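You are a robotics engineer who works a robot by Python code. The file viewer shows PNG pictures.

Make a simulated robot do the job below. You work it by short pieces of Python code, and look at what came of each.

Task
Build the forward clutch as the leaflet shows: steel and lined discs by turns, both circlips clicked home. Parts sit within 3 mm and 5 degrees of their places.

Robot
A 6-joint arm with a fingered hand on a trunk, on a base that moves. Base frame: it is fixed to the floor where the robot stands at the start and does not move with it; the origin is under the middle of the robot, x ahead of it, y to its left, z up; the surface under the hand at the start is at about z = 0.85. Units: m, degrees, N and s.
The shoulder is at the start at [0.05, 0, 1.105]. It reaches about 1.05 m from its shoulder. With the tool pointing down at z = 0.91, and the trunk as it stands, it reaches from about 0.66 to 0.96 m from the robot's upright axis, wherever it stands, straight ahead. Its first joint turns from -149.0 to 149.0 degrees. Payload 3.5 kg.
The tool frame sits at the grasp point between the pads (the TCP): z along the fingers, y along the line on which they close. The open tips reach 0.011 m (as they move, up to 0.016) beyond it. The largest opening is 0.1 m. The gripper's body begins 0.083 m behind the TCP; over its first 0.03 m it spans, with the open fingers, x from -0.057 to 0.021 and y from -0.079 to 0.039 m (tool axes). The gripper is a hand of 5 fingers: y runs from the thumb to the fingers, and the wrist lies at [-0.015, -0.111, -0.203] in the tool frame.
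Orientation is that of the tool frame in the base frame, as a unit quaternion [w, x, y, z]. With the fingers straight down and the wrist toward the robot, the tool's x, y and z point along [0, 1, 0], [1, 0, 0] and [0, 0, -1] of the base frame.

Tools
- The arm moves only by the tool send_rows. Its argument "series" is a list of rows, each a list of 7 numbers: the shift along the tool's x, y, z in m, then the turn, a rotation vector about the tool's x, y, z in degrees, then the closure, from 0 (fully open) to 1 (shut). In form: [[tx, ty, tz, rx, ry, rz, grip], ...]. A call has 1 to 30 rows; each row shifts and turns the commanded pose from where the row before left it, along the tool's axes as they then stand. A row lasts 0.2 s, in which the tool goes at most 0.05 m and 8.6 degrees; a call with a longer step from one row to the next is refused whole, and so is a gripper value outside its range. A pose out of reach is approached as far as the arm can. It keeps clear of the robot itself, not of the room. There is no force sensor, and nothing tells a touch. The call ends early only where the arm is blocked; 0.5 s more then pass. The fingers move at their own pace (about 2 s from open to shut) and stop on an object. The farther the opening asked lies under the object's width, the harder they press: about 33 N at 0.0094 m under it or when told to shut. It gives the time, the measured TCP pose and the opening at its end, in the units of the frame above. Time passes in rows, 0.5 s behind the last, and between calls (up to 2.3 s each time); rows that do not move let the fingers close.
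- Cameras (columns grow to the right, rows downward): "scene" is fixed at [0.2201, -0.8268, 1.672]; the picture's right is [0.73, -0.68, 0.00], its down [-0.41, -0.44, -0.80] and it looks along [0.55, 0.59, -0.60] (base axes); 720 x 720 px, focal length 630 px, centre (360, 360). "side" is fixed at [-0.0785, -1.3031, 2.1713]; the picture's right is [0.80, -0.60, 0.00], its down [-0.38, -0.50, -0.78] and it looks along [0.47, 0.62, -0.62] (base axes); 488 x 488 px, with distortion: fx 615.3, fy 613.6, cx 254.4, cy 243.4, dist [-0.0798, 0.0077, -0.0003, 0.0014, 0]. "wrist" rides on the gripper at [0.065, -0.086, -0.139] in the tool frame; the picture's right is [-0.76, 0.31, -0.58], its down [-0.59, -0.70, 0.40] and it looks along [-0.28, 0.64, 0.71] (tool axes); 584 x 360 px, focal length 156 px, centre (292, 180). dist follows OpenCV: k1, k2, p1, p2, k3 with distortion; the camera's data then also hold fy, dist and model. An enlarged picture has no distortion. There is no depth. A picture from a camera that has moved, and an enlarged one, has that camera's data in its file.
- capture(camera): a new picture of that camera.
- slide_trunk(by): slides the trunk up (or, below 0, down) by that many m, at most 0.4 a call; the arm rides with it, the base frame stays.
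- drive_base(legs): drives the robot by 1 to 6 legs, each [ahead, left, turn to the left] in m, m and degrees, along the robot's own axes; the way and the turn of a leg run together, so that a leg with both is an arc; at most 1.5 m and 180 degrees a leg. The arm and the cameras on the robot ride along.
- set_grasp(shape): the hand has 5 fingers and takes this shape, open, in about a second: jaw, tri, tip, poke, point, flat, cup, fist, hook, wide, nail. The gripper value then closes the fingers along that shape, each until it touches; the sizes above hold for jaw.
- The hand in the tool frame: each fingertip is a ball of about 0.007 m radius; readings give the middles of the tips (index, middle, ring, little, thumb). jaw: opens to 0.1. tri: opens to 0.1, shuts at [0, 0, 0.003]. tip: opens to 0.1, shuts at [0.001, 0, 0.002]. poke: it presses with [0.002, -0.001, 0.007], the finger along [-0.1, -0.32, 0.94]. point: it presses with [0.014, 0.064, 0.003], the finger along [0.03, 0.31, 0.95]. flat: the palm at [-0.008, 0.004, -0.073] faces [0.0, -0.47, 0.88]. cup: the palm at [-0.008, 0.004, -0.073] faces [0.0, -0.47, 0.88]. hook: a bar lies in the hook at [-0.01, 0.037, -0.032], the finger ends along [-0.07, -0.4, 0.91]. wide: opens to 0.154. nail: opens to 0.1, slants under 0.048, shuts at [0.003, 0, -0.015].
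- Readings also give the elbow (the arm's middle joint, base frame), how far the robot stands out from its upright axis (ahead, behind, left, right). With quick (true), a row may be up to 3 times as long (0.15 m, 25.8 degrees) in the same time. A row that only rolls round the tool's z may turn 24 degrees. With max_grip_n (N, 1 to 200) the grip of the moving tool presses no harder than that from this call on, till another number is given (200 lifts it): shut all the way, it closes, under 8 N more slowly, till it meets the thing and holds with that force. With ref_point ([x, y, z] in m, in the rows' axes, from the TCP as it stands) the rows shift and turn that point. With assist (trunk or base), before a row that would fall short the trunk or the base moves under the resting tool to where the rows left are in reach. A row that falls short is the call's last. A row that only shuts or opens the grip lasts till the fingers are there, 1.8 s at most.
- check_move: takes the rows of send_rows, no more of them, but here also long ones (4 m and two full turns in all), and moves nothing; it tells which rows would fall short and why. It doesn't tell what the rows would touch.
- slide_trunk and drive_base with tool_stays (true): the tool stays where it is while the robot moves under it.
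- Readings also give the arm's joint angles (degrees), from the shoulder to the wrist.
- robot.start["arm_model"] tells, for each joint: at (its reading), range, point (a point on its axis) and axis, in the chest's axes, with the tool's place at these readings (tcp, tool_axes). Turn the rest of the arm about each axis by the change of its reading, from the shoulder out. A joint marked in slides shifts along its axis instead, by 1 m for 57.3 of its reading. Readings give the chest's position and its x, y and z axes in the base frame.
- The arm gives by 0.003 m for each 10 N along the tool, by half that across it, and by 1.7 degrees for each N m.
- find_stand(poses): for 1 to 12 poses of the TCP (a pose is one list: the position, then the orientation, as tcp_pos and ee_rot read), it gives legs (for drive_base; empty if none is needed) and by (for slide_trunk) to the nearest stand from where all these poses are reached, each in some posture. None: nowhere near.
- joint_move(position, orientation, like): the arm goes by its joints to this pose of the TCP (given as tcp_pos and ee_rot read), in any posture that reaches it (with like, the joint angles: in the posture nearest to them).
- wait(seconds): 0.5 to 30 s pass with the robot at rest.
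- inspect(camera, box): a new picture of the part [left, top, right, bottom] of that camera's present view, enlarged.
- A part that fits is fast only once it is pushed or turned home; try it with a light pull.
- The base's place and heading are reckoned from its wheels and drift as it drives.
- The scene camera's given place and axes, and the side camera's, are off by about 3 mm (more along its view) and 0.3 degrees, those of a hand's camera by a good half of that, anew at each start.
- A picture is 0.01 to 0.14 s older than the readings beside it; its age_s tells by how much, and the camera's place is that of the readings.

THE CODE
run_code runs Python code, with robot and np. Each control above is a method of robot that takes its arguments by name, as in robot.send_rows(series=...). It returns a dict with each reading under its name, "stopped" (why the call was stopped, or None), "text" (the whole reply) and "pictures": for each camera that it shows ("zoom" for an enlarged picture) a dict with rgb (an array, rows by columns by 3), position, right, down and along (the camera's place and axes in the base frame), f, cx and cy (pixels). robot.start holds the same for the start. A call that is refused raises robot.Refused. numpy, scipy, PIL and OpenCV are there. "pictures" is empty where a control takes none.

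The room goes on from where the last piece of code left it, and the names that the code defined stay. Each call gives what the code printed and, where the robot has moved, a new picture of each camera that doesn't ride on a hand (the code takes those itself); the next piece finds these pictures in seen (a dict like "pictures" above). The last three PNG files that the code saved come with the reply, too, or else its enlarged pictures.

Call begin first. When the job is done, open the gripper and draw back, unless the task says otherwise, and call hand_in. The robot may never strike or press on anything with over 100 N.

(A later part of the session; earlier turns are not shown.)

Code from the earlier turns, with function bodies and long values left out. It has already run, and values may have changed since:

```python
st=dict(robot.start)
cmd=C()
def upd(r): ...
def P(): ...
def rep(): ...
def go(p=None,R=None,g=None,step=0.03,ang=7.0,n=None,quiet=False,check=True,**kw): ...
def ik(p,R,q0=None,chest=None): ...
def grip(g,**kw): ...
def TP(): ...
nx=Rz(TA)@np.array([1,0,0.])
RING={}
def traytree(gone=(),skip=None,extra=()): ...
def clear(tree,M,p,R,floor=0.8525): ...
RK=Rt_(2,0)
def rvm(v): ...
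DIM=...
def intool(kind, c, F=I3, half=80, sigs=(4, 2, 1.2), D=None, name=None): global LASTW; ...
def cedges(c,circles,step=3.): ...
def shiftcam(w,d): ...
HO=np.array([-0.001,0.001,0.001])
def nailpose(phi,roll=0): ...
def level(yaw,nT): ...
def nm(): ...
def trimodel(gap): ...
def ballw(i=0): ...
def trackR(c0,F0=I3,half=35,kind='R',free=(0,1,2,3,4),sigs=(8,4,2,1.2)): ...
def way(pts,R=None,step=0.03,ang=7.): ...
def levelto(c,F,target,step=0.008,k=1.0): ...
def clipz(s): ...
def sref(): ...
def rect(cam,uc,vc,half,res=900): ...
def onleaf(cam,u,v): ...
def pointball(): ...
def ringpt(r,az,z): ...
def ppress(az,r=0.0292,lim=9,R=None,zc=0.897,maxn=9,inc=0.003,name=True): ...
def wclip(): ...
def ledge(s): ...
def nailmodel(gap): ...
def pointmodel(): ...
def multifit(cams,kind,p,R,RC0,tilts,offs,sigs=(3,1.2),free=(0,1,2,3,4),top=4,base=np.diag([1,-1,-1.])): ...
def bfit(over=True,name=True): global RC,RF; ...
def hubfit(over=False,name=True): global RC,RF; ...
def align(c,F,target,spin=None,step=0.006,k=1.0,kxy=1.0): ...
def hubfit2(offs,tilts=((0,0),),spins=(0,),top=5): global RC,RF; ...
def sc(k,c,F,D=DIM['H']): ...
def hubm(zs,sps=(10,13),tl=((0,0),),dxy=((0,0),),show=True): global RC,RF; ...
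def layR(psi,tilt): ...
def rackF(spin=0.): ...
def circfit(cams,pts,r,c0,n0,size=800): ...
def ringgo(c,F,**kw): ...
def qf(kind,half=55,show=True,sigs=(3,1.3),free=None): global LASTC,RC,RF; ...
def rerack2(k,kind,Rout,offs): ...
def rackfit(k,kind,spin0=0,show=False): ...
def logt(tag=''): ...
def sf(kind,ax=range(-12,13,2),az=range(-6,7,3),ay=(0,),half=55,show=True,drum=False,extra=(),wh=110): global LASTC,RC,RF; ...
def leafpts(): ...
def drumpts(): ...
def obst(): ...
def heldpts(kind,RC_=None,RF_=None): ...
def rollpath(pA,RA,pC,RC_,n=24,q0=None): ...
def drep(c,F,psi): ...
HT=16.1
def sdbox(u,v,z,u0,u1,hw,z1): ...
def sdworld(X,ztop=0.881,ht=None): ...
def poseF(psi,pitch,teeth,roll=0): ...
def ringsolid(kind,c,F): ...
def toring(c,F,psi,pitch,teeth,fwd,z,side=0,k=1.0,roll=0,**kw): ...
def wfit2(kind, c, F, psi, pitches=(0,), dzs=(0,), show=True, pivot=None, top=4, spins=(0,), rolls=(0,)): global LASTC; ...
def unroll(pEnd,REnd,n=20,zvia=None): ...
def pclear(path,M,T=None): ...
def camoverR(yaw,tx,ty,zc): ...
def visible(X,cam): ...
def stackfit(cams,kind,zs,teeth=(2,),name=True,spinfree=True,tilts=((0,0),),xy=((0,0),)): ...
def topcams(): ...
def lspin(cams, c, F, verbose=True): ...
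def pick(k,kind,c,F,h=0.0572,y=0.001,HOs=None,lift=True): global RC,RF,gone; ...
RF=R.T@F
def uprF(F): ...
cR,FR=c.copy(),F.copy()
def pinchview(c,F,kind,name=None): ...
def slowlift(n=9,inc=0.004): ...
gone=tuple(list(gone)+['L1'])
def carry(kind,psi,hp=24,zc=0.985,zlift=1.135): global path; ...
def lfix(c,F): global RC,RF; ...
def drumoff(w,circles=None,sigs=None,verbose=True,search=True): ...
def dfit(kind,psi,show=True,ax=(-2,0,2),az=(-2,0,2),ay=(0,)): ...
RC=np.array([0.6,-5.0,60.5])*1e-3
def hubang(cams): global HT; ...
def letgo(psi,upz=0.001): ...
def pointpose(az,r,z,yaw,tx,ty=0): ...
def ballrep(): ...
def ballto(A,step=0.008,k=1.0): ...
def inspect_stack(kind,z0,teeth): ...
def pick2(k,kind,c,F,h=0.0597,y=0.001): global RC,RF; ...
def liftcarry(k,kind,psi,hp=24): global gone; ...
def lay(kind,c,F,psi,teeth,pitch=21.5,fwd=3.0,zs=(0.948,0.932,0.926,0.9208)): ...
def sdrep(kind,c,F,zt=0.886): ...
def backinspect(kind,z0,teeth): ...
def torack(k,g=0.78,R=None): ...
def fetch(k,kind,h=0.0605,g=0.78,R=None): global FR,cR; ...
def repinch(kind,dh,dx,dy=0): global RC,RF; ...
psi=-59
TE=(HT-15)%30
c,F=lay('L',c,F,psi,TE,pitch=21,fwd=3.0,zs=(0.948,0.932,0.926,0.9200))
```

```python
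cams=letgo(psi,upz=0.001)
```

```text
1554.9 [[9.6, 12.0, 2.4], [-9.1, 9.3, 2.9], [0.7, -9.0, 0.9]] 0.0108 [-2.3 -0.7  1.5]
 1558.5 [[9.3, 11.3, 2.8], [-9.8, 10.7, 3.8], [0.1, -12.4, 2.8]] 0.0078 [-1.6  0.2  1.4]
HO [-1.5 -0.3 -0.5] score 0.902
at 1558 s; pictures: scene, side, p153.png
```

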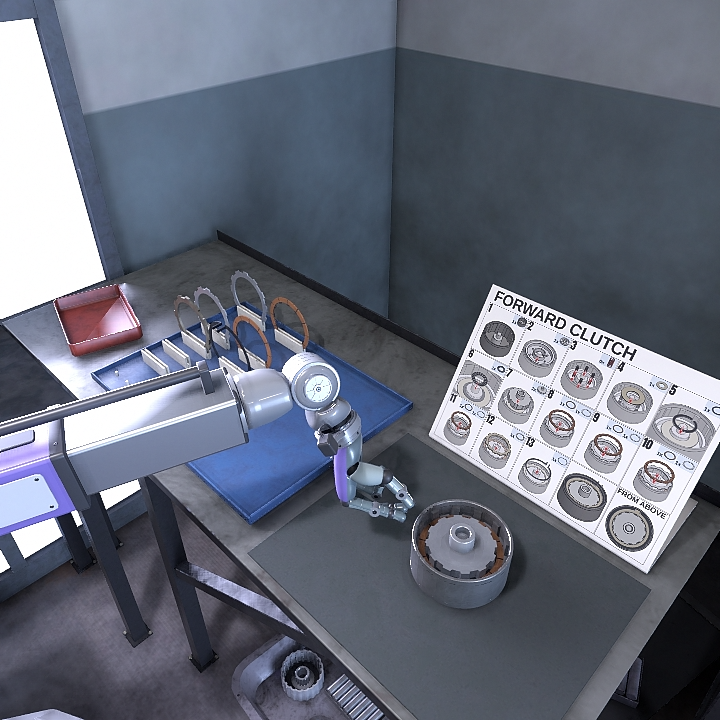

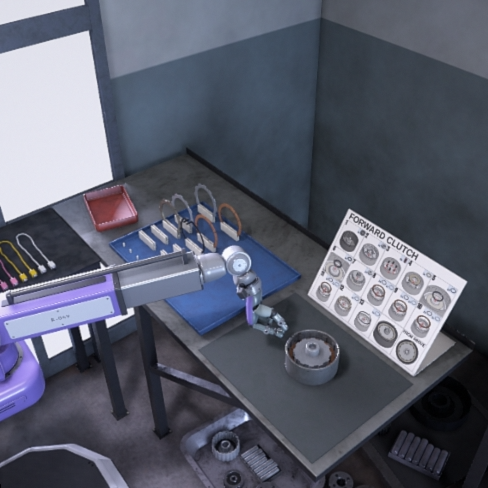

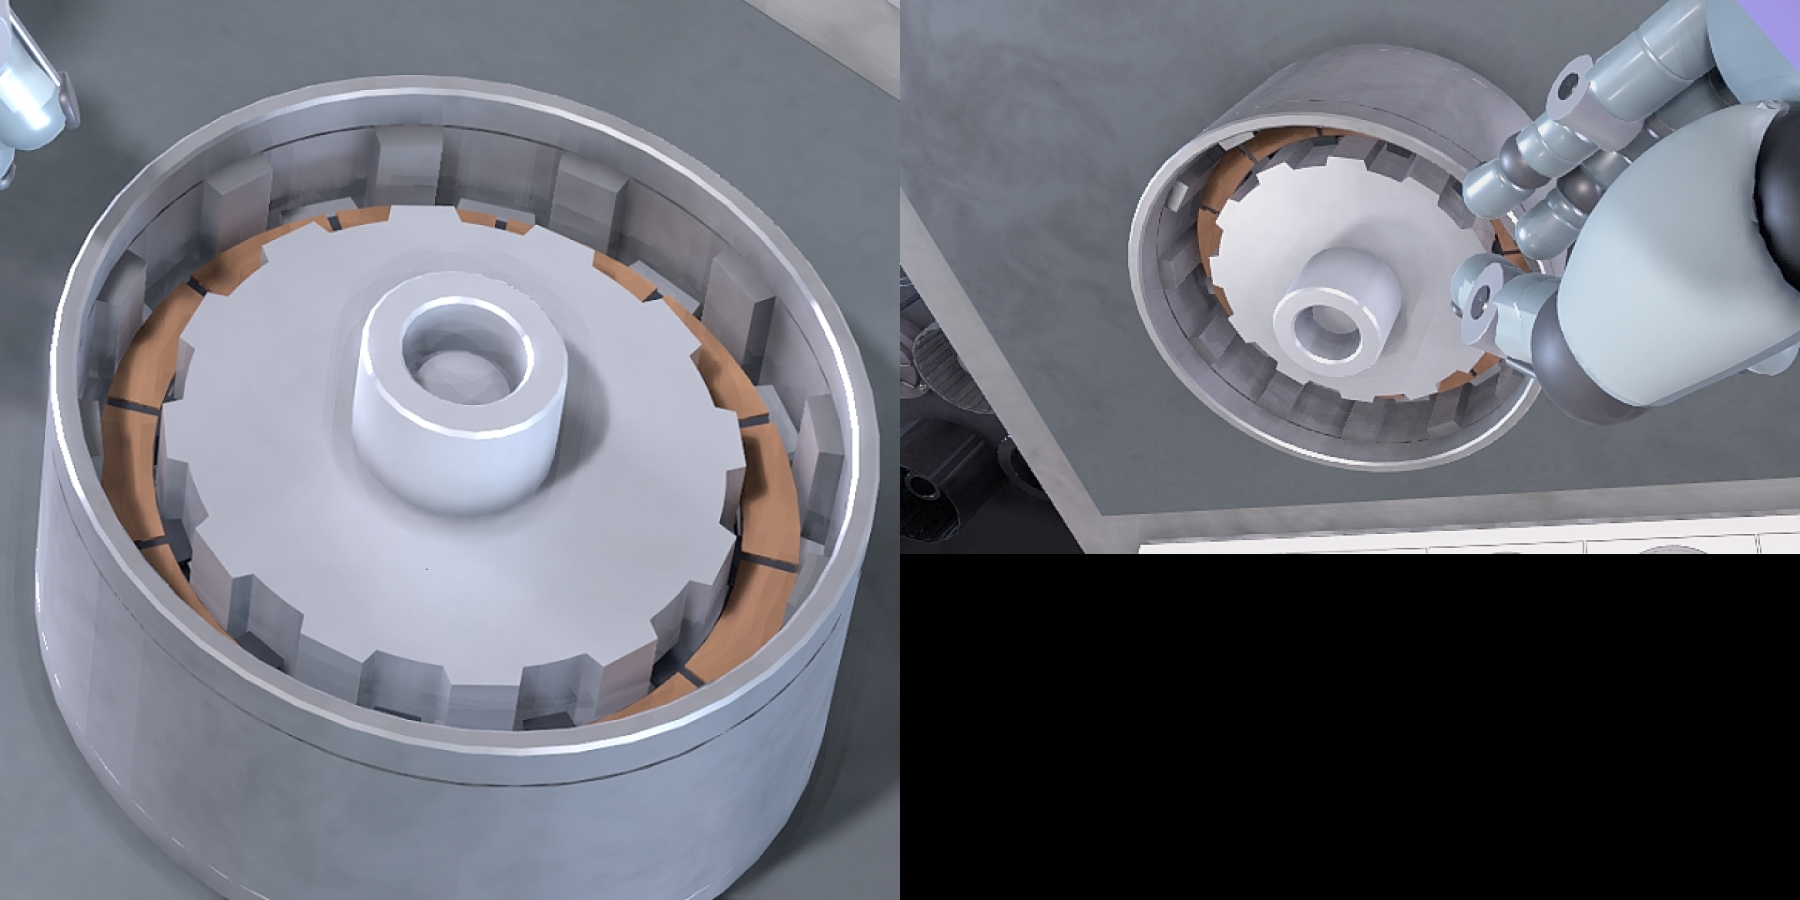

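```python
c,F,cams=backinspect('L',0.8898,(29,1,3))
assert abs(c[2]-0.8900)<0.0015
def pick2(k,kind,c,F,h=0.0605,y=0.002):
    global RC,RF
    want=np.array([0,y,h]); offs=[np.array([-0.0021,0.0024,0.0014])]*5
    tgt=lambda: c-cmd.R@want-np.mean(offs,0)
    for dz in (0.028,0.014,0.004):
        go(tgt()-cmd.R[:,2]*dz,step=0.006,quiet=True); HO[:]=cmd.p+np.mean(offs,0)-TP()[0]; intool(kind,c,F=F,half=100); offs=offs+[TP()[0]+HO-cmd.p]
    print('offs',(np.array(offs[4:])*1000).round(1).tolist())
    go(tgt(),step=0.004,quiet=True); HO[:]=cmd.p+np.mean(offs,0)-TP()[0]
    grip(0.88); grip(0.95); grip(1.0,max_grip_n=200); upd(robot.wait(seconds=1.5)); logt()
    t=np.array(st['fingertips'])
    if (t[0,1]+t[1,1])/2-t[4,1]>0.0115+DIM[kind]['t']: raise RuntimeError('not shut')
    p,R=TP(); RC=want.copy(); RF=R.T@F
    c,F=sf(kind,ax=(-2,0,2),az=(0,),show=False); pinchview(c,F,kind)
    print('lean at top %.1f mm'%(-F[2,2]*0.11*1000),'read h %.1f'%((cR-P())@cmd.R[:,2]*1000))
    return c,F
k='S3'; Tn=traytree(tuple(list(gone)+[k]),None,[]); print(clear(Tn,trimodel(20),RING[k]-RK@np.array([0,0.002,0.0605]),RK))
c,F=fetch('S3','S')
```

```text
HO [-1.2  0.1 -0.7] score 0.826
score 0.91 off -0.5 0.1 z 0.8898 tilt -0.6 -0.0 teeth 1.1
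hub teeth 15.9 off [-0.1  0.5]
0.01403128307324634
hand off [ 1.3 -0.  -0.7] score 0.765
ring c [0.7749 0.2482 0.9188] n [0.999 0.038 0.008] score 0.722 {}
in tool [ 0.4 -1.2 96.5] HO [-0.7  2.4 -0.2] tilt 0.4 twist 0.2 spin 0.0
in tool [ 0.8  1.1 91.8] HO [-1.2  2.2  3.4]
in tool [ 0.3  3.1 77. ] HO [-3.5  2.9  4.1]
in tool [ 0.7  2.1 64.4] HO [-2.5  1.9  2.1]
offs [[-2.1, 2.4, 1.4], [-1.0, 1.7, 4.7], [-2.9, 2.0, 4.4], [-2.0, 1.6, 2.2]]
 1583.7 [[8.1, 5.6, 1.9], [-8.8, 5.1, 4.1], [0.7, -4.3, 2.0]] 0.0001 [-0.2 -0.8  0.3]
score 0.687 c [0.7758 0.2484 0.9189] n [ 1.     0.028 -0.004]
 RC [ 0.1  2.9 60.5] n [-0.006  1.     0.004] tip R [59.1 57.1 58.5] tip n [ 2.4  2.1 -7.4]
true tips R [57.2 55.1 56.5]
lean at top 0.5 mm read h 58.5
at 1584 s; pictures: scene, side, p154.png, p155.png
```

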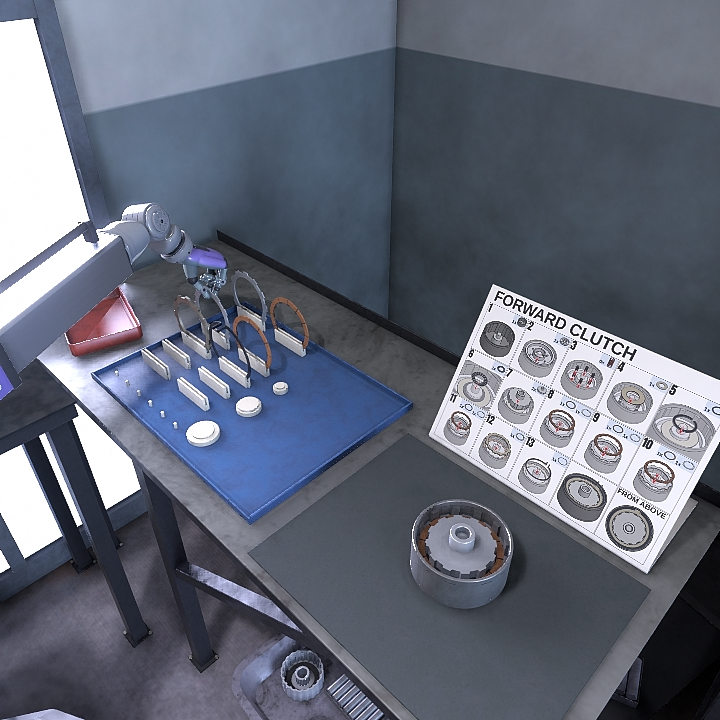

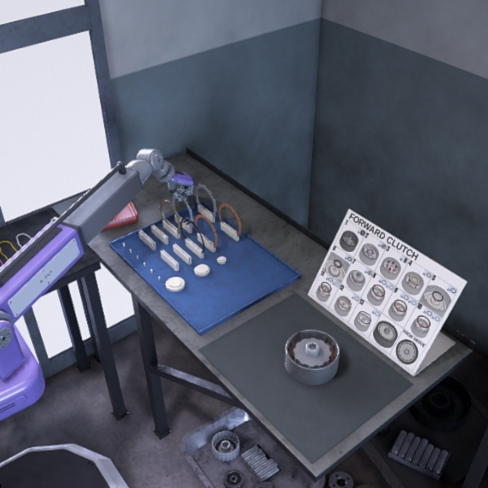

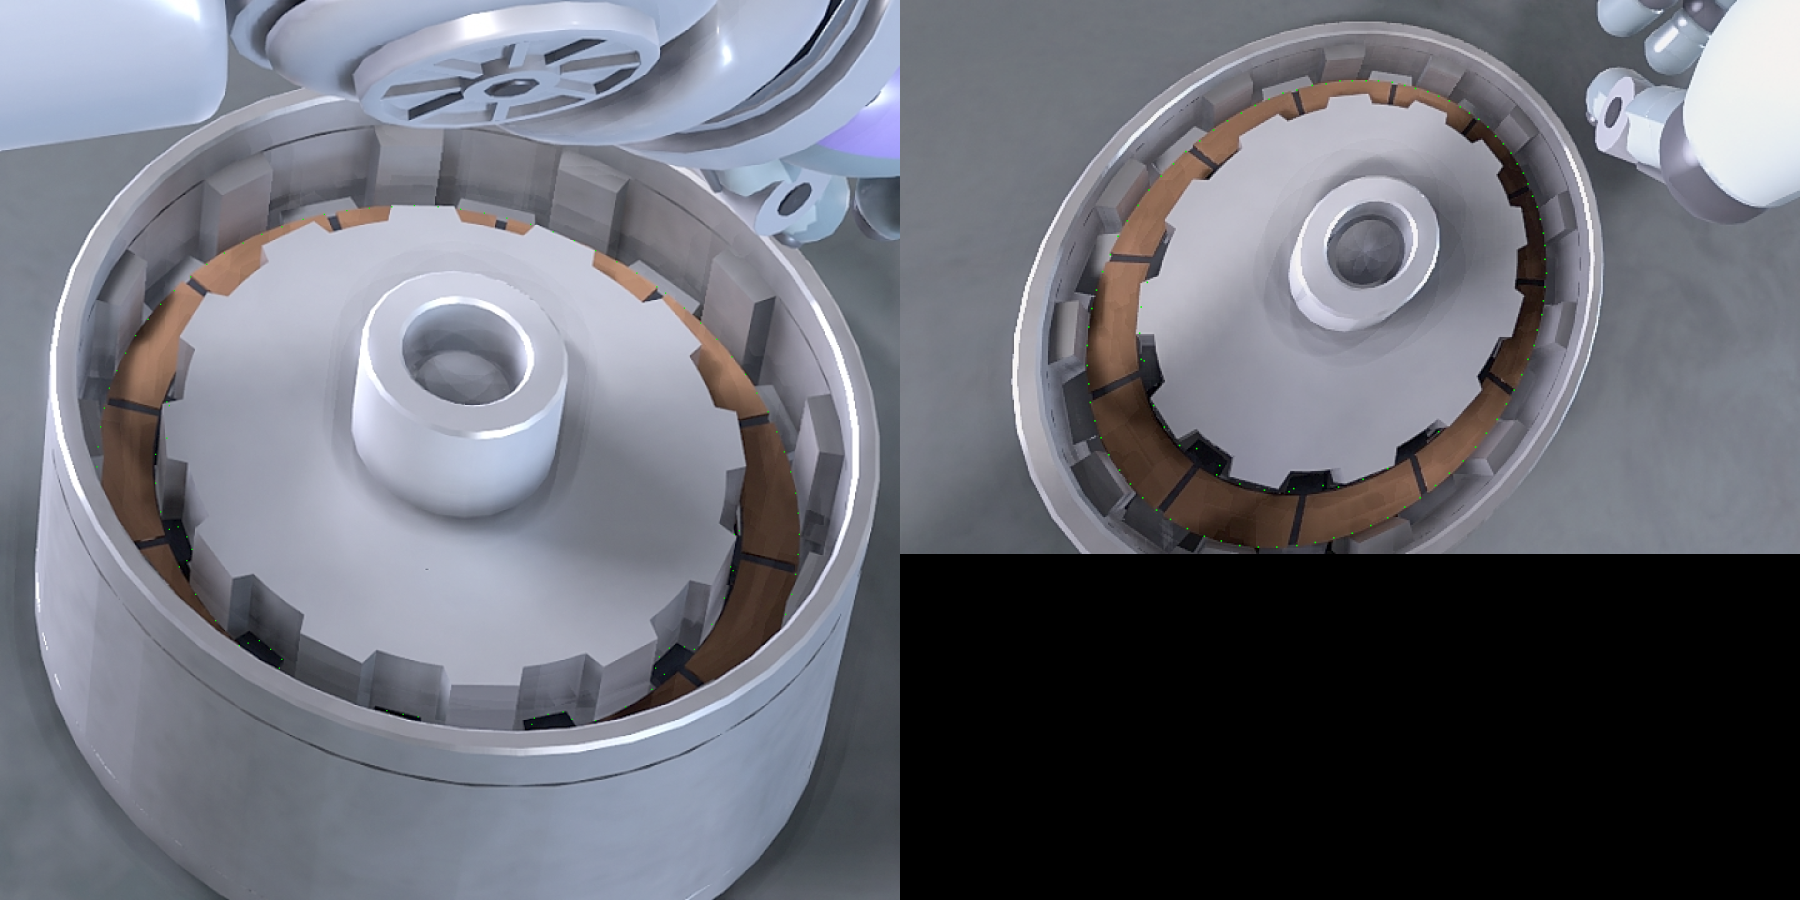

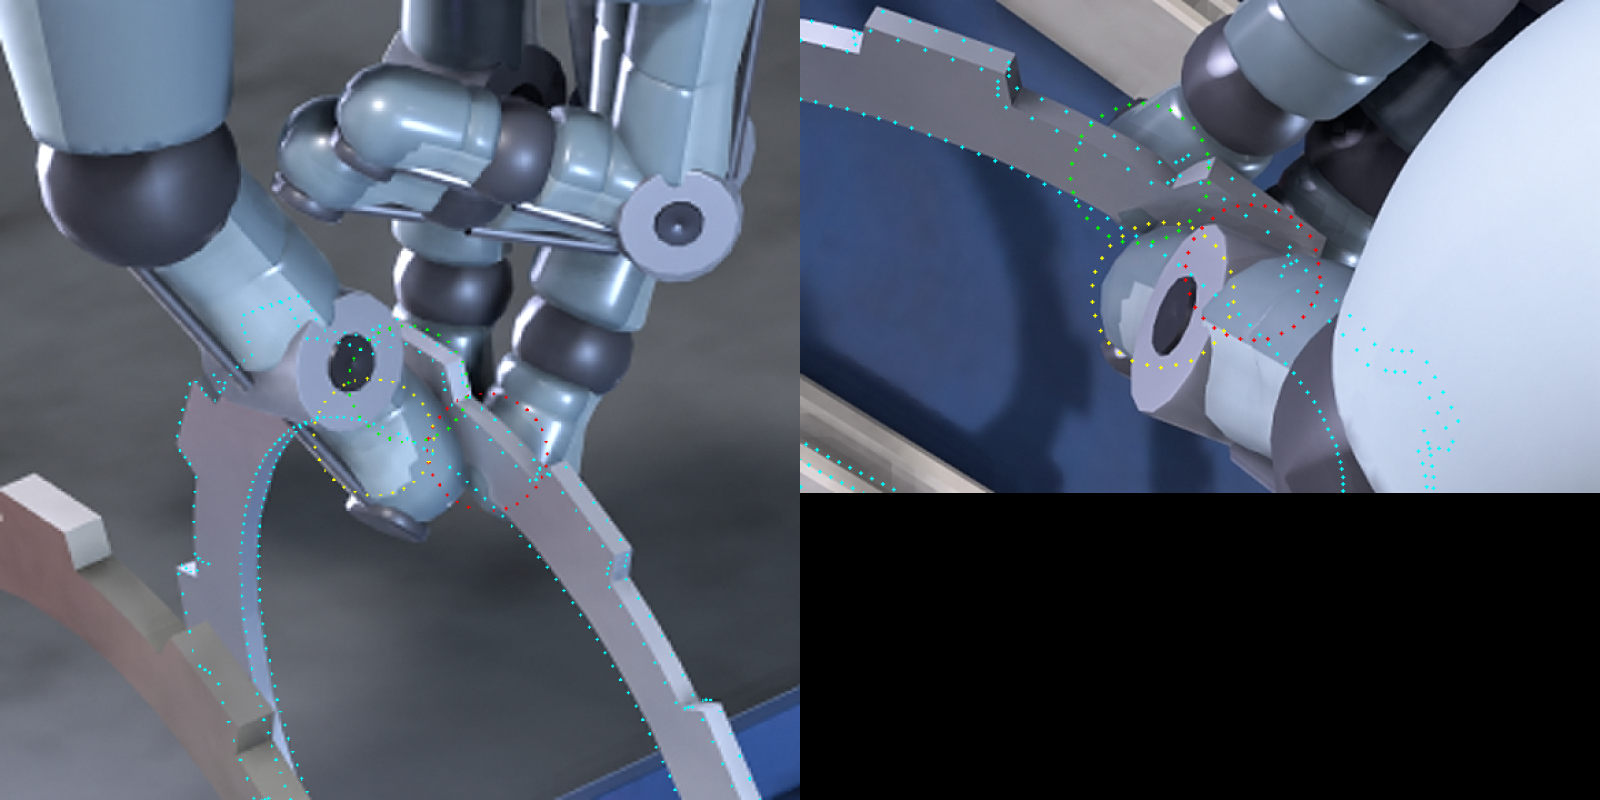

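```python
HO[:]=[-0.001,0.002,0.0]
c,F=repinch('S',0.003,-0.001); print('read h %.1f'%((cR-P())@cmd.R[:,2]*1000))
```

```text
1590.0 [[8.8, 4.8, 2.0], [-9.1, 4.3, 4.0], [-0.6, -5.6, 2.2]] 0.0001 [ 1.2 -1.6  0.5]
score 0.684 c [0.7752 0.248  0.9197] n [0.999 0.037 0.018]
 RC [ 0.8  1.8 60.7] n [ 0.004  1.    -0.02 ] tip R [59.2 57.5 58.7] tip n [ 4.3  3.7 -6.2]
true tips R [57.2 55.6 56.7]
lean at top -2.0 mm
read h 61.7
at 1590 s; pictures: scene, side, p156.png
```

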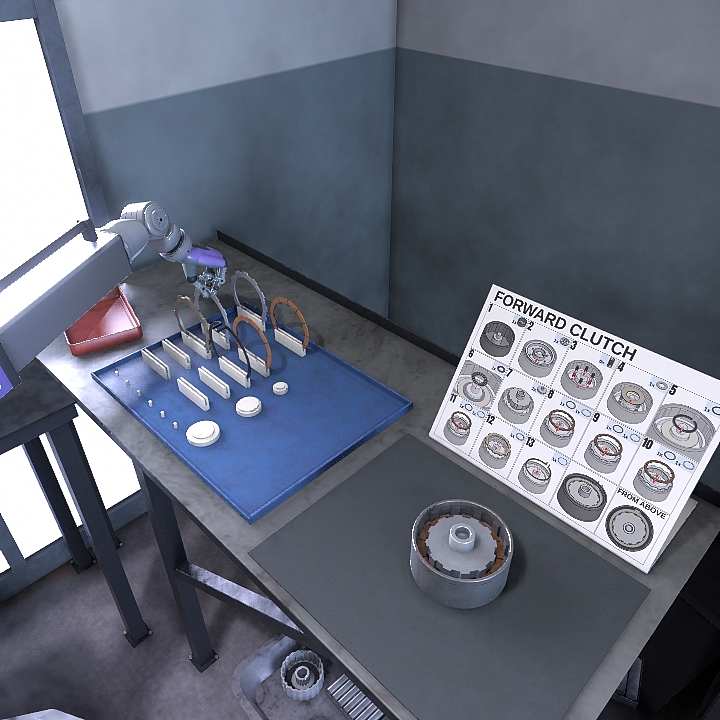

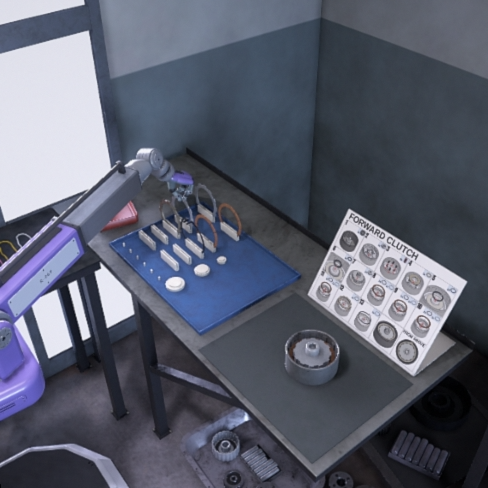

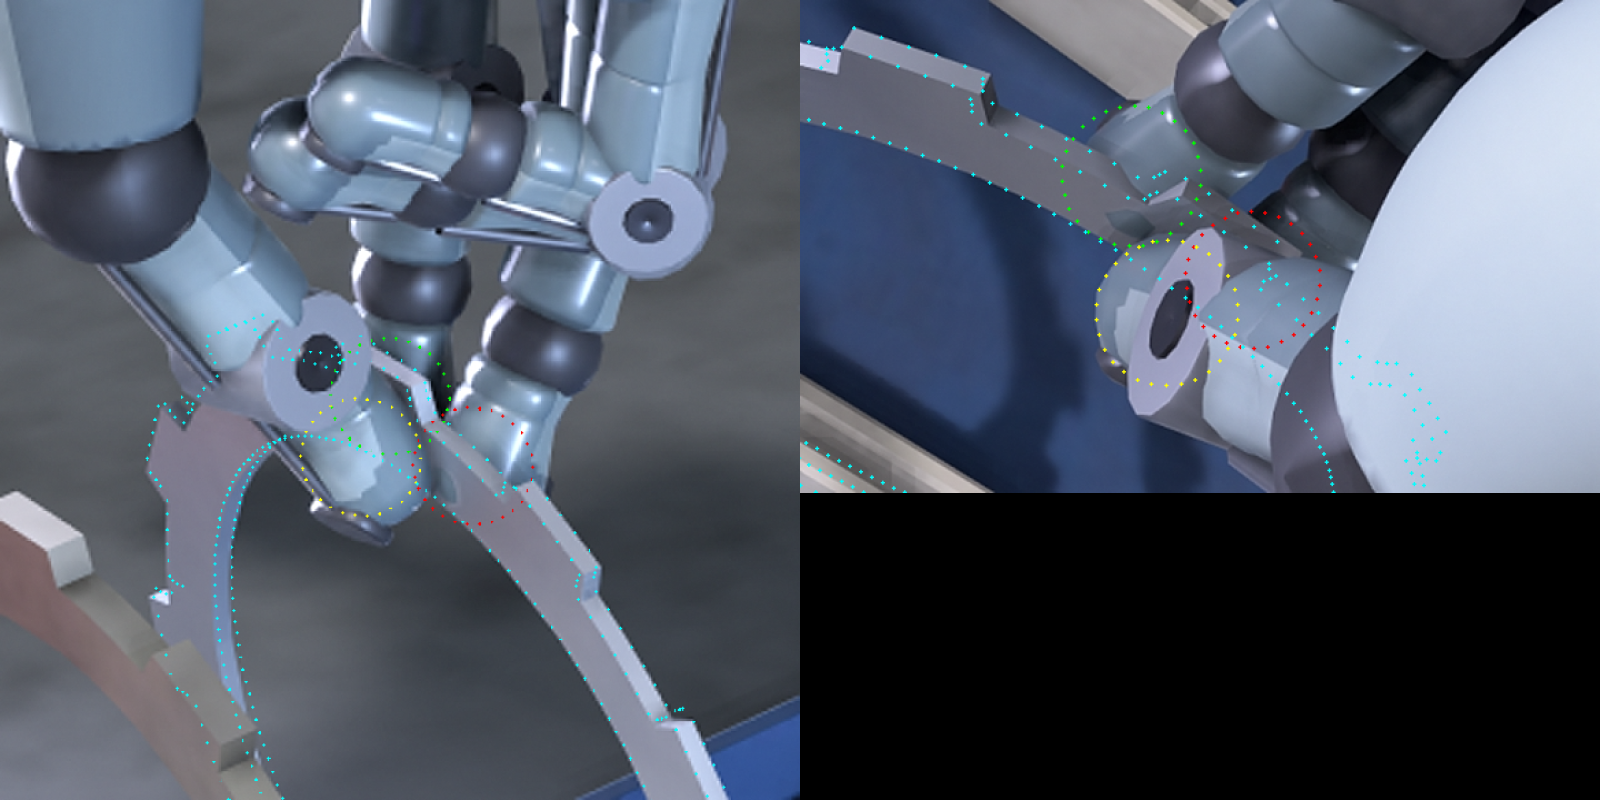

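```python
go(cmd.p+nx*0.001,quiet=True)
psi=-58
c,F=liftcarry('S3','S',psi)
def lay(kind,c,F,psi,teeth,pitch=21.5,fwd=3.0,zs=(0.948,0.932,0.926,0.9208),side=0):
    for i,z in enumerate(zs):
        toring(c,F,psi,pitch,teeth,fwd,z,side=side,step=0.008 if i<2 else 0.003); c,F=dfit(kind,psi,show=(i==len(zs)-1)); logt()
    sdrep(kind,c,F); return c,F
c,F=lay('S',c,F,psi,1.7,fwd=2.9,side=-0.3)
```

```text
1591.2 [[8.8, 4.8, 2.0], [-9.1, 4.3, 4.0], [-0.6, -5.6, 2.2]] 0.0001 [ 1.  -1.2 -0.5]
 1592.1 [[8.8, 4.8, 2.0], [-9.1, 4.3, 4.0], [-0.6, -5.6, 2.2]] 0.0001 [0.8 0.5 0.1]
 1593.0 [[7.5, 5.3, 2.4], [-9.1, 4.3, 4.0], [-0.6, -5.6, 2.2]] 0.0001 [ 0.2 -0.7  0.7]
 1593.6 [[7.1, 5.0, 1.8], [-9.1, 4.3, 4.0], [-0.6, -5.9, 1.9]] 0.0001 [ 0.6 -1.3  1.1]
 1594.3 [[7.1, 5.0, 1.8], [-9.1, 4.3, 4.0], [0.4, -6.1, 3.0]] 0.0001 [ 1.7 -0.6 -0.8]
 1595.1 [[7.8, 4.9, 1.9], [-9.1, 4.3, 4.0], [0.4, -6.1, 3.0]] 0.0001 [ 2.2 -1.2  0.3]
 1595.9 [[7.8, 4.9, 1.9], [-9.1, 4.3, 4.0], [0.4, -6.1, 3.0]] 0.0001 [ 0.8 -0.9  0.4]
 1596.7 [[7.8, 4.9, 1.9], [-9.1, 4.3, 4.0], [0.4, -6.1, 3.0]] 0.0001 [ 0.5 -2.   0.7]
 1597.3 [[7.8, 4.9, 1.9], [-9.1, 4.3, 4.0], [0.4, -6.1, 3.0]] 0.0001 [ 1.  -2.4  0.9]
score 0.783 c [0.7748 0.2469 0.9552] n [ 1.     0.023 -0.013]
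 RC [ 0.2  0.4 61.4] n [-0.01   1.     0.011] tip R [60.1 58.2 58.3] tip n [ 3.7  3.3 -7.2]
path clear 21 [  22.   98.    0.   12.  -17.  -74. -142.]
 1598.9 [[7.8, 4.9, 1.9], [-9.1, 4.3, 4.0], [-1.3, -6.0, 1.9]] 0.0001 [ 0.6 -0.8  2.8]
 1604.2 [[7.8, 4.9, 1.9], [-9.1, 4.3, 4.0], [-1.3, -6.0, 1.9]] 0.0001 [-0.8 -0.5  2.4]
 1609.4 [[7.8, 4.9, 1.9], [-8.3, 5.7, 3.2], [-1.1, -6.5, 3.1]] 0.0001 [-0.3 -0.9  2.3]
score 0.895 c [ 0.6831 -0.4044  0.991 ] n [ 0.545  0.597 -0.589]
 RC [ 1.6  1.9 59.5] n [-0.01   0.999 -0.046] tip R [57.7 56.9 56.8] tip n [ 5.6  6.5 -5.8]
 1613.5 [[8.3, 3.3, 1.7], [-8.3, 5.7, 3.2], [-1.1, -6.5, 3.1]] 0.0001 [ 0.1 -1.8  0.1]
HO [-1.2  0.4 -0.2] score 0.728
score 0.808 c [ 0.715  -0.5041  0.9814] n [-0.255  0.423 -0.869]
 RC [ 0.6  5.3 59.3] n [-0.005  0.995 -0.1  ] tip R [58.  56.5 57.1] tip n [ 3.7  6.  -6.1]
 ring: fwd -4.0 side -1.7 z 0.9814 | pitch 29.6 roll -0.5 | teeth 2.2 | far z 0.9530 near z 1.0098
HO [-0.1  0.1 -0.7] score 0.599
score 0.810 c [ 0.7204 -0.509   0.9469] n [-0.202  0.32  -0.926]
 RC [ 0.2  6.2 59.5] n [-0.004  0.994 -0.11 ] tip R [58.3 56.6 57.4] tip n [ 3.5  5.7 -6.4]
 ring: fwd 3.1 side 0.3 z 0.9469 | pitch 22.2 roll 0.1 | teeth 1.6 | far z 0.9251 near z 0.9686
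 1615.1 [[8.3, 3.3, 1.7], [-8.3, 5.7, 3.2], [-1.1, -6.5, 3.1]] 0.0001 [-1.2 -1.6  1. ]
HO [-0.4  0.2 -0.7] score 0.692
score 0.813 c [ 0.7204 -0.5085  0.9319] n [-0.2    0.319 -0.926]
 RC [-0.   6.7 59.5] n [-0.005  0.993 -0.12 ] tip R [58.3 57.  57.5] tip n [ 3.6  4.  -6.3]
 ring: fwd 2.6 side 0.6 z 0.9319 | pitch 22.1 roll 0.0 | teeth 2.0 | far z 0.9103 near z 0.9536
 1616.0 [[8.3, 3.3, 1.7], [-9.5, 3.8, 3.2], [-1.1, -6.5, 3.1]] 0.0001 [ 0.3 -0.9  1.7]
HO [-0.5  0.1  0.2] score 0.706
score 0.812 c [ 0.7201 -0.5089  0.927 ] n [-0.19   0.306 -0.933]
 RC [-1.3  6.3 59.8] n [-0.007  0.993 -0.114] tip R [58.9 57.1 58.3] tip n [ 3.6  4.  -7.1]
 ring: fwd 2.8 side 0.1 z 0.9270 | pitch 21.1 roll -0.1 | teeth 3.0 | far z 0.9063 near z 0.9477
 1617.1 [[8.3, 3.3, 1.7], [-9.5, 3.8, 3.2], [-0.6, -7.4, 2.7]] 0.0001 [-1.5 -0.5  1.5]
HO [-1.1  0.6 -0.1] score 0.722
score 0.775 c [ 0.7199 -0.5092  0.9201] n [-0.186  0.327 -0.927]
 RC [-1.6  6.3 59.1] n [-0.019  0.992 -0.125] tip R [58.2 56.4 57.7] tip n [ 4.   4.6 -6.6]
 ring: fwd 3.0 side -0.2 z 0.9201 | pitch 22.1 roll -0.9 | teeth 2.4 | far z 0.8985 near z 0.9417
 1617.8 [[8.3, 3.3, 1.7], [-9.5, 3.8, 3.2], [-0.6, -7.4, 2.7]] 0.0001 [ 0.2 -2.8  0.4]
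 clear [spline,hubtooth,wall,hub] [ 0.7 -0.4  0.4  3. ] at az [ -11.  -68. -122.  -60.]
at 1618 s; pictures: scene, side, p157.png, p158.png
```

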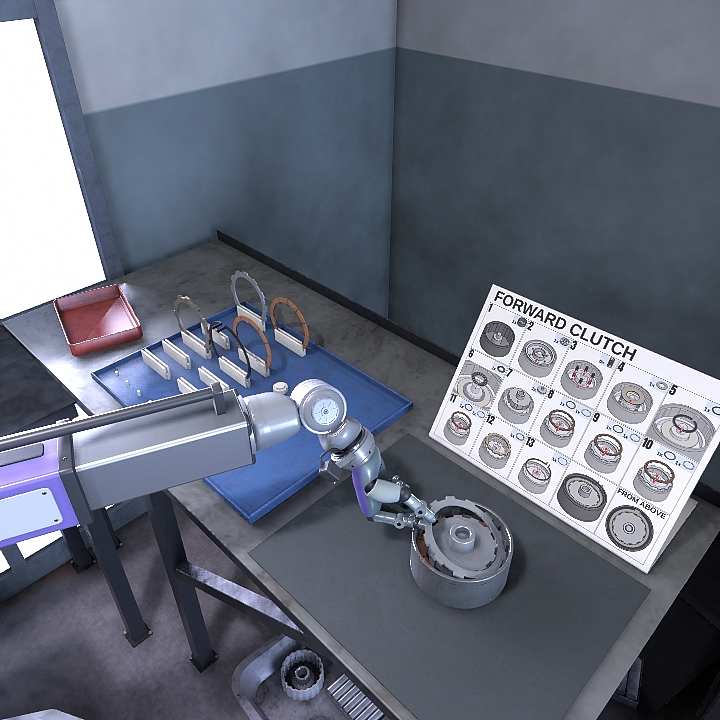

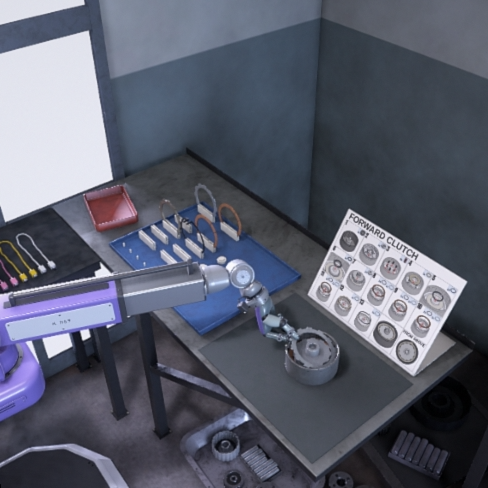

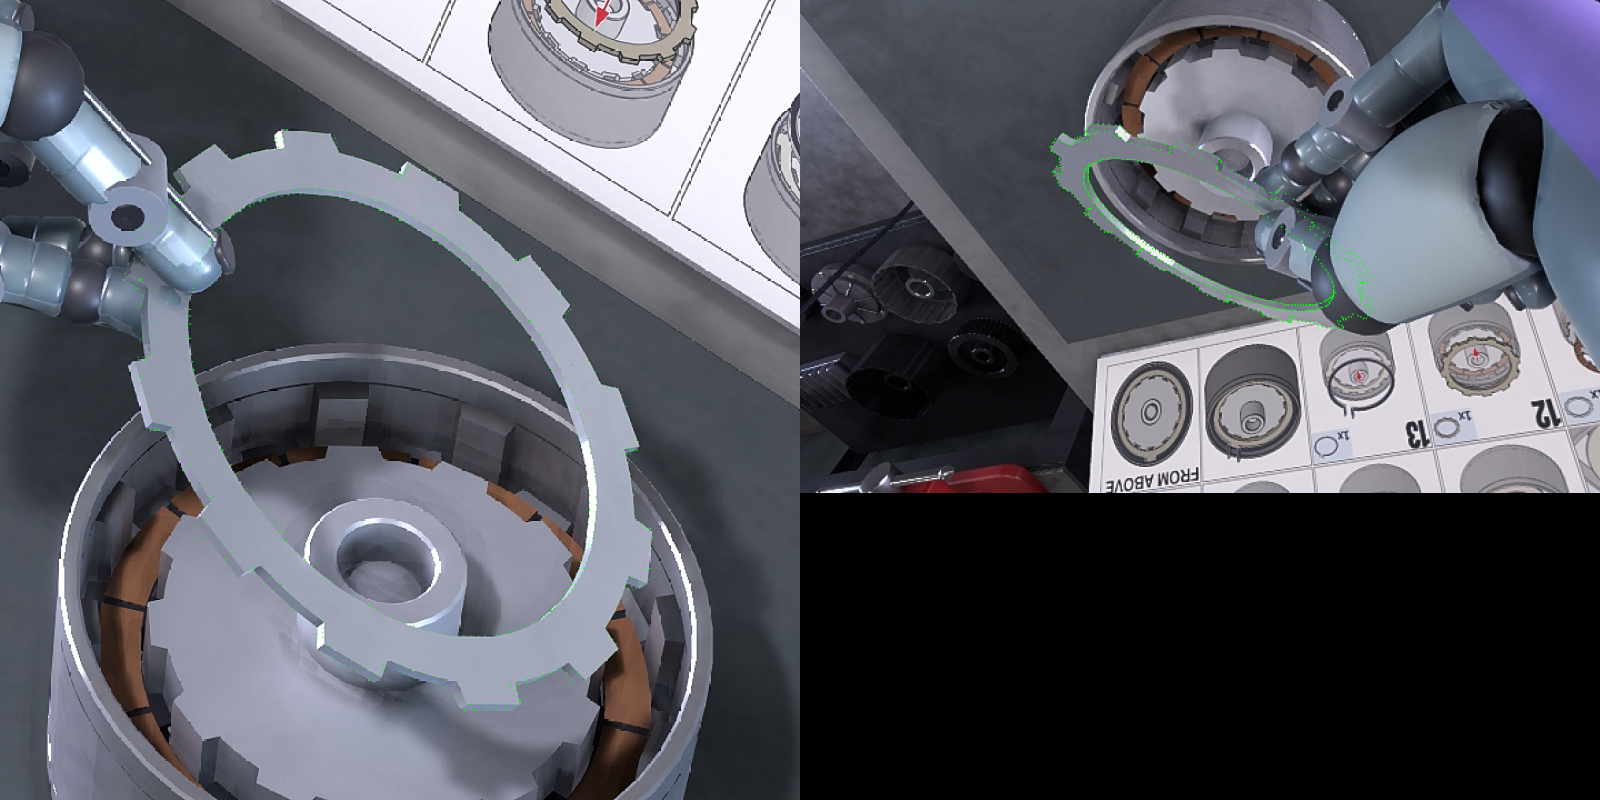

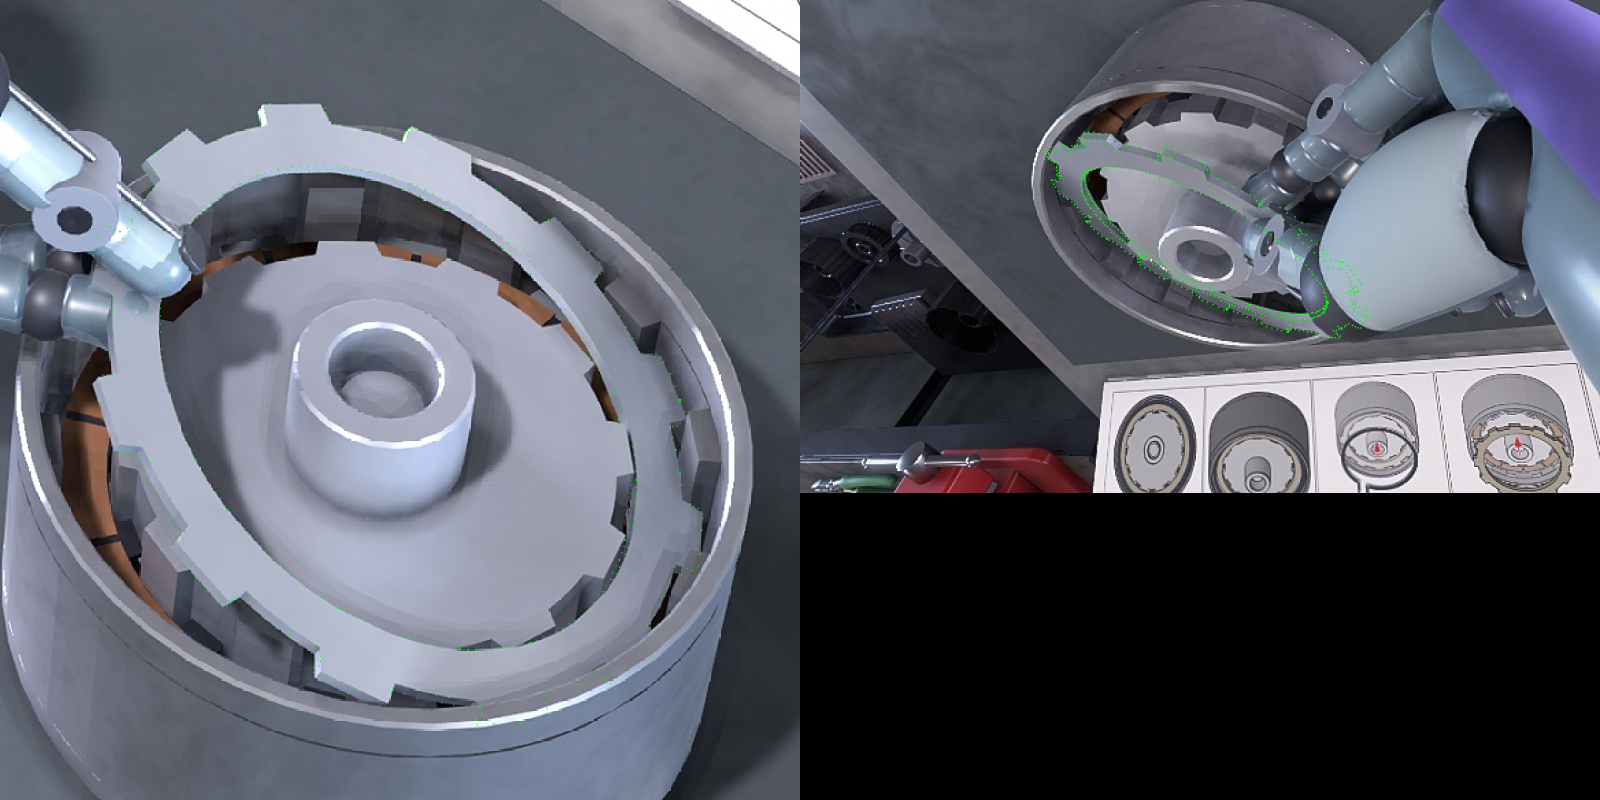

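```python
cams=letgo(psi,upz=0.003)
```

```text
1619.5 [[8.0, 9.1, 2.9], [-8.8, 9.3, 3.7], [-1.2, -13.2, 1.7]] 0.0114 [-1.8 -0.5  1. ]
 1623.0 [[9.0, 10.1, 2.9], [-9.0, 10.5, 2.5], [-0.2, -12.7, 0.8]] 0.0086 [ 0.1 -0.6  0.5]
HO [-1.3  0.6 -0.4] score 0.833
at 1623 s; pictures: scene, side, p159.png
```

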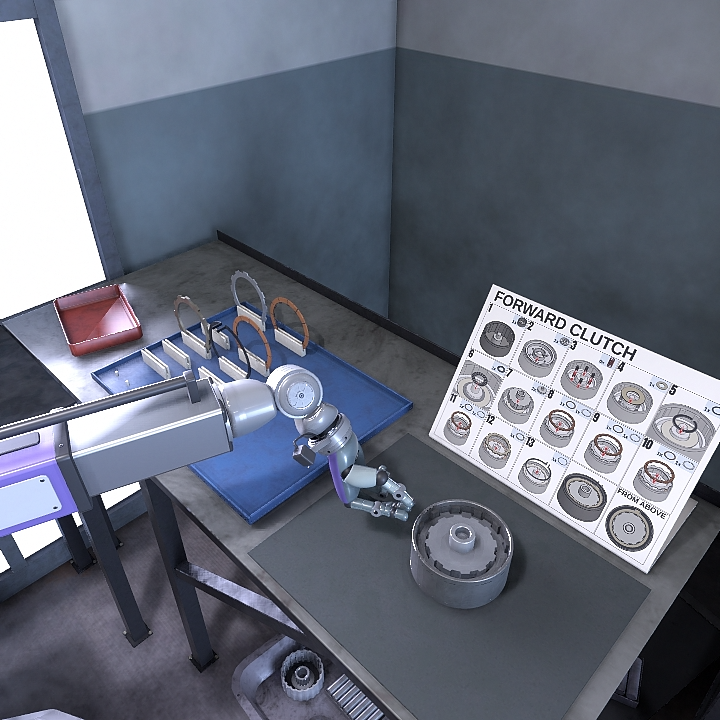

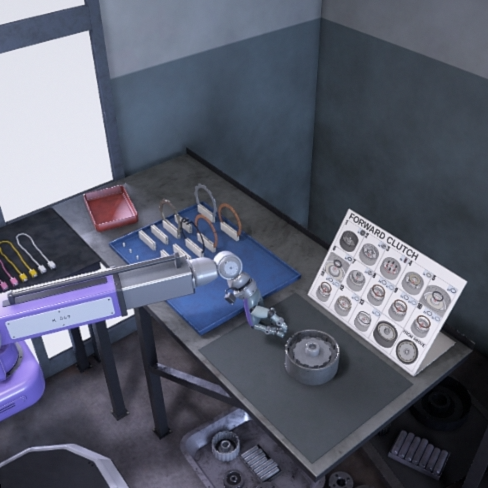

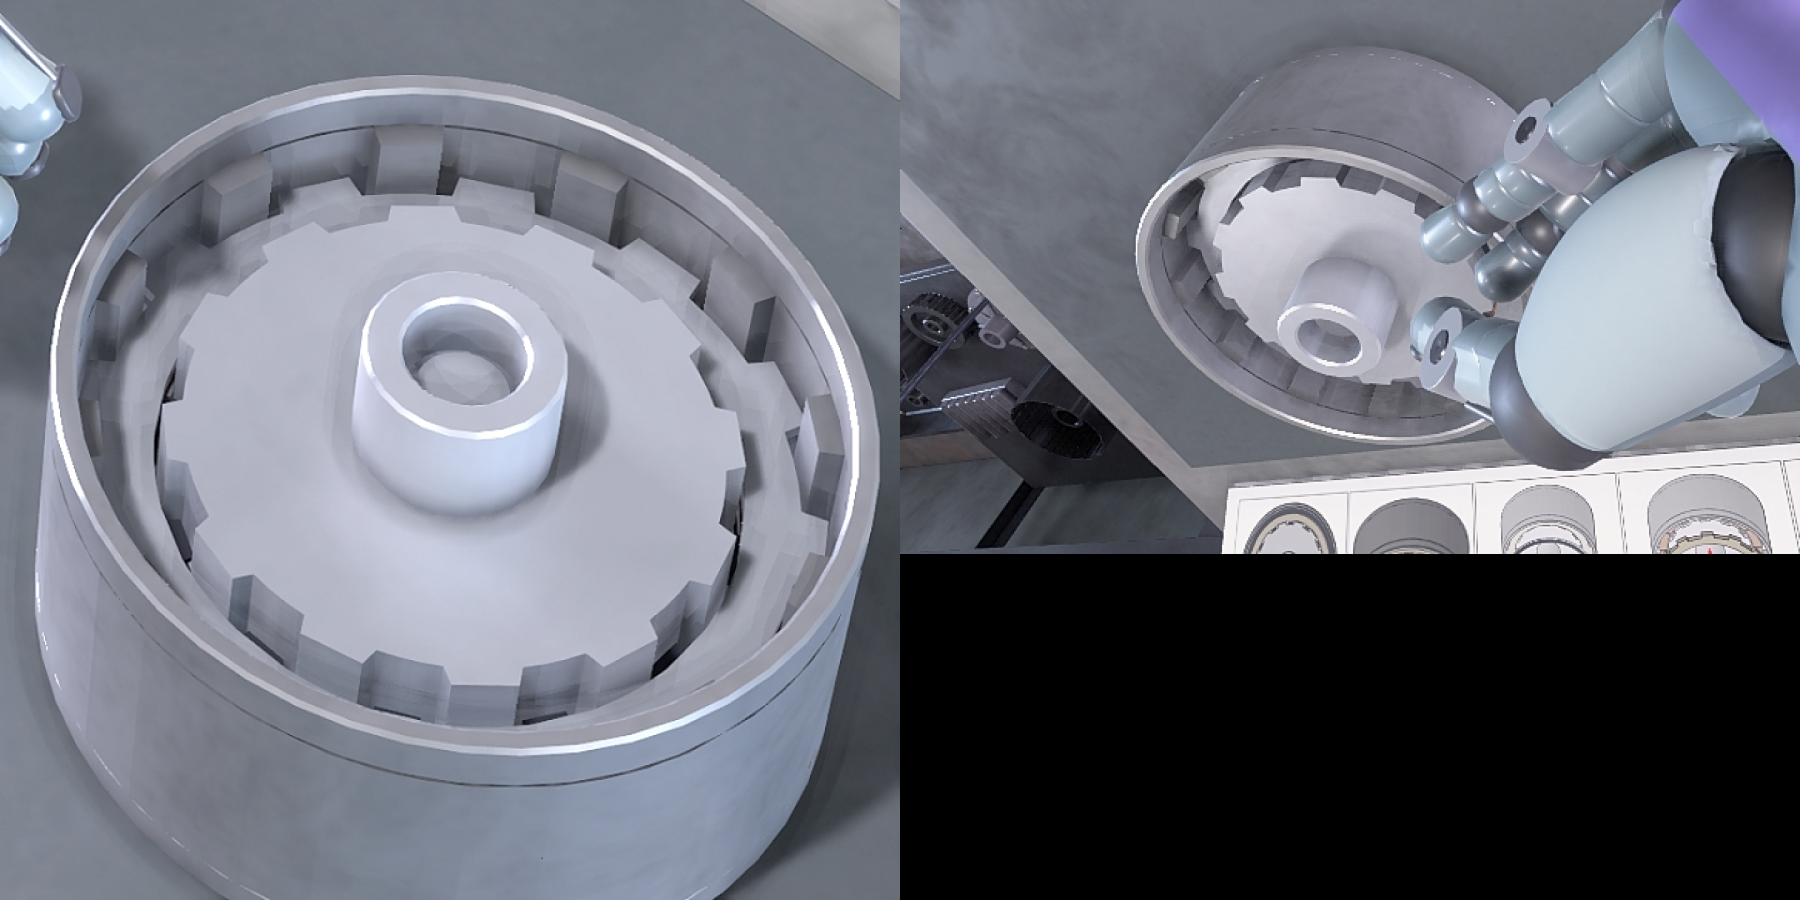

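```python
c,F,cams=backinspect('S',0.8923,(0,2,4))
k='L3'; Tn=traytree(tuple(list(gone)+[k]),None,[])
for lean in (0,-30,30):
    R_=rvm(nx*lean)@RK; p_=RING[k]-R_@np.array([0,0.002,0.0605])
    print(lean,p_.round(3),[round(min(clear(Tn,trimodel(g_),p_-R_[:,2]*t,R_) for t in (0,0.01,0.02,0.03))*1000,1) for g_ in (0,13,20)],ik(p_,R_,[-15,95,0,8,0,-60,0])[0].round())
```

```text
HO [-0.7 -0.1 -0.2] score 0.820
score 0.87 off -0.1 0.6 z 0.8929 tilt -0.4 -0.1 teeth 1.7
hub teeth 16.0 off [-0.1  0.5]
0 [0.778 0.105 0.975] [np.float64(23.1), np.float64(16.6), np.float64(13.1)] [-14.  96.   0.  12.  -9. -60.  14.]
-30 [0.777 0.135 0.967] [np.float64(23.1), np.float64(16.7), np.float64(13.2)] [-25.  93.   0.  14. -40. -69.  19.]
30 [0.779 0.074 0.967] [np.float64(23.1), np.float64(16.7), np.float64(13.2)] [ -3.  93.   0.  11.  28. -55.   3.]
at 1629 s; pictures: scene, side, p160.png
```

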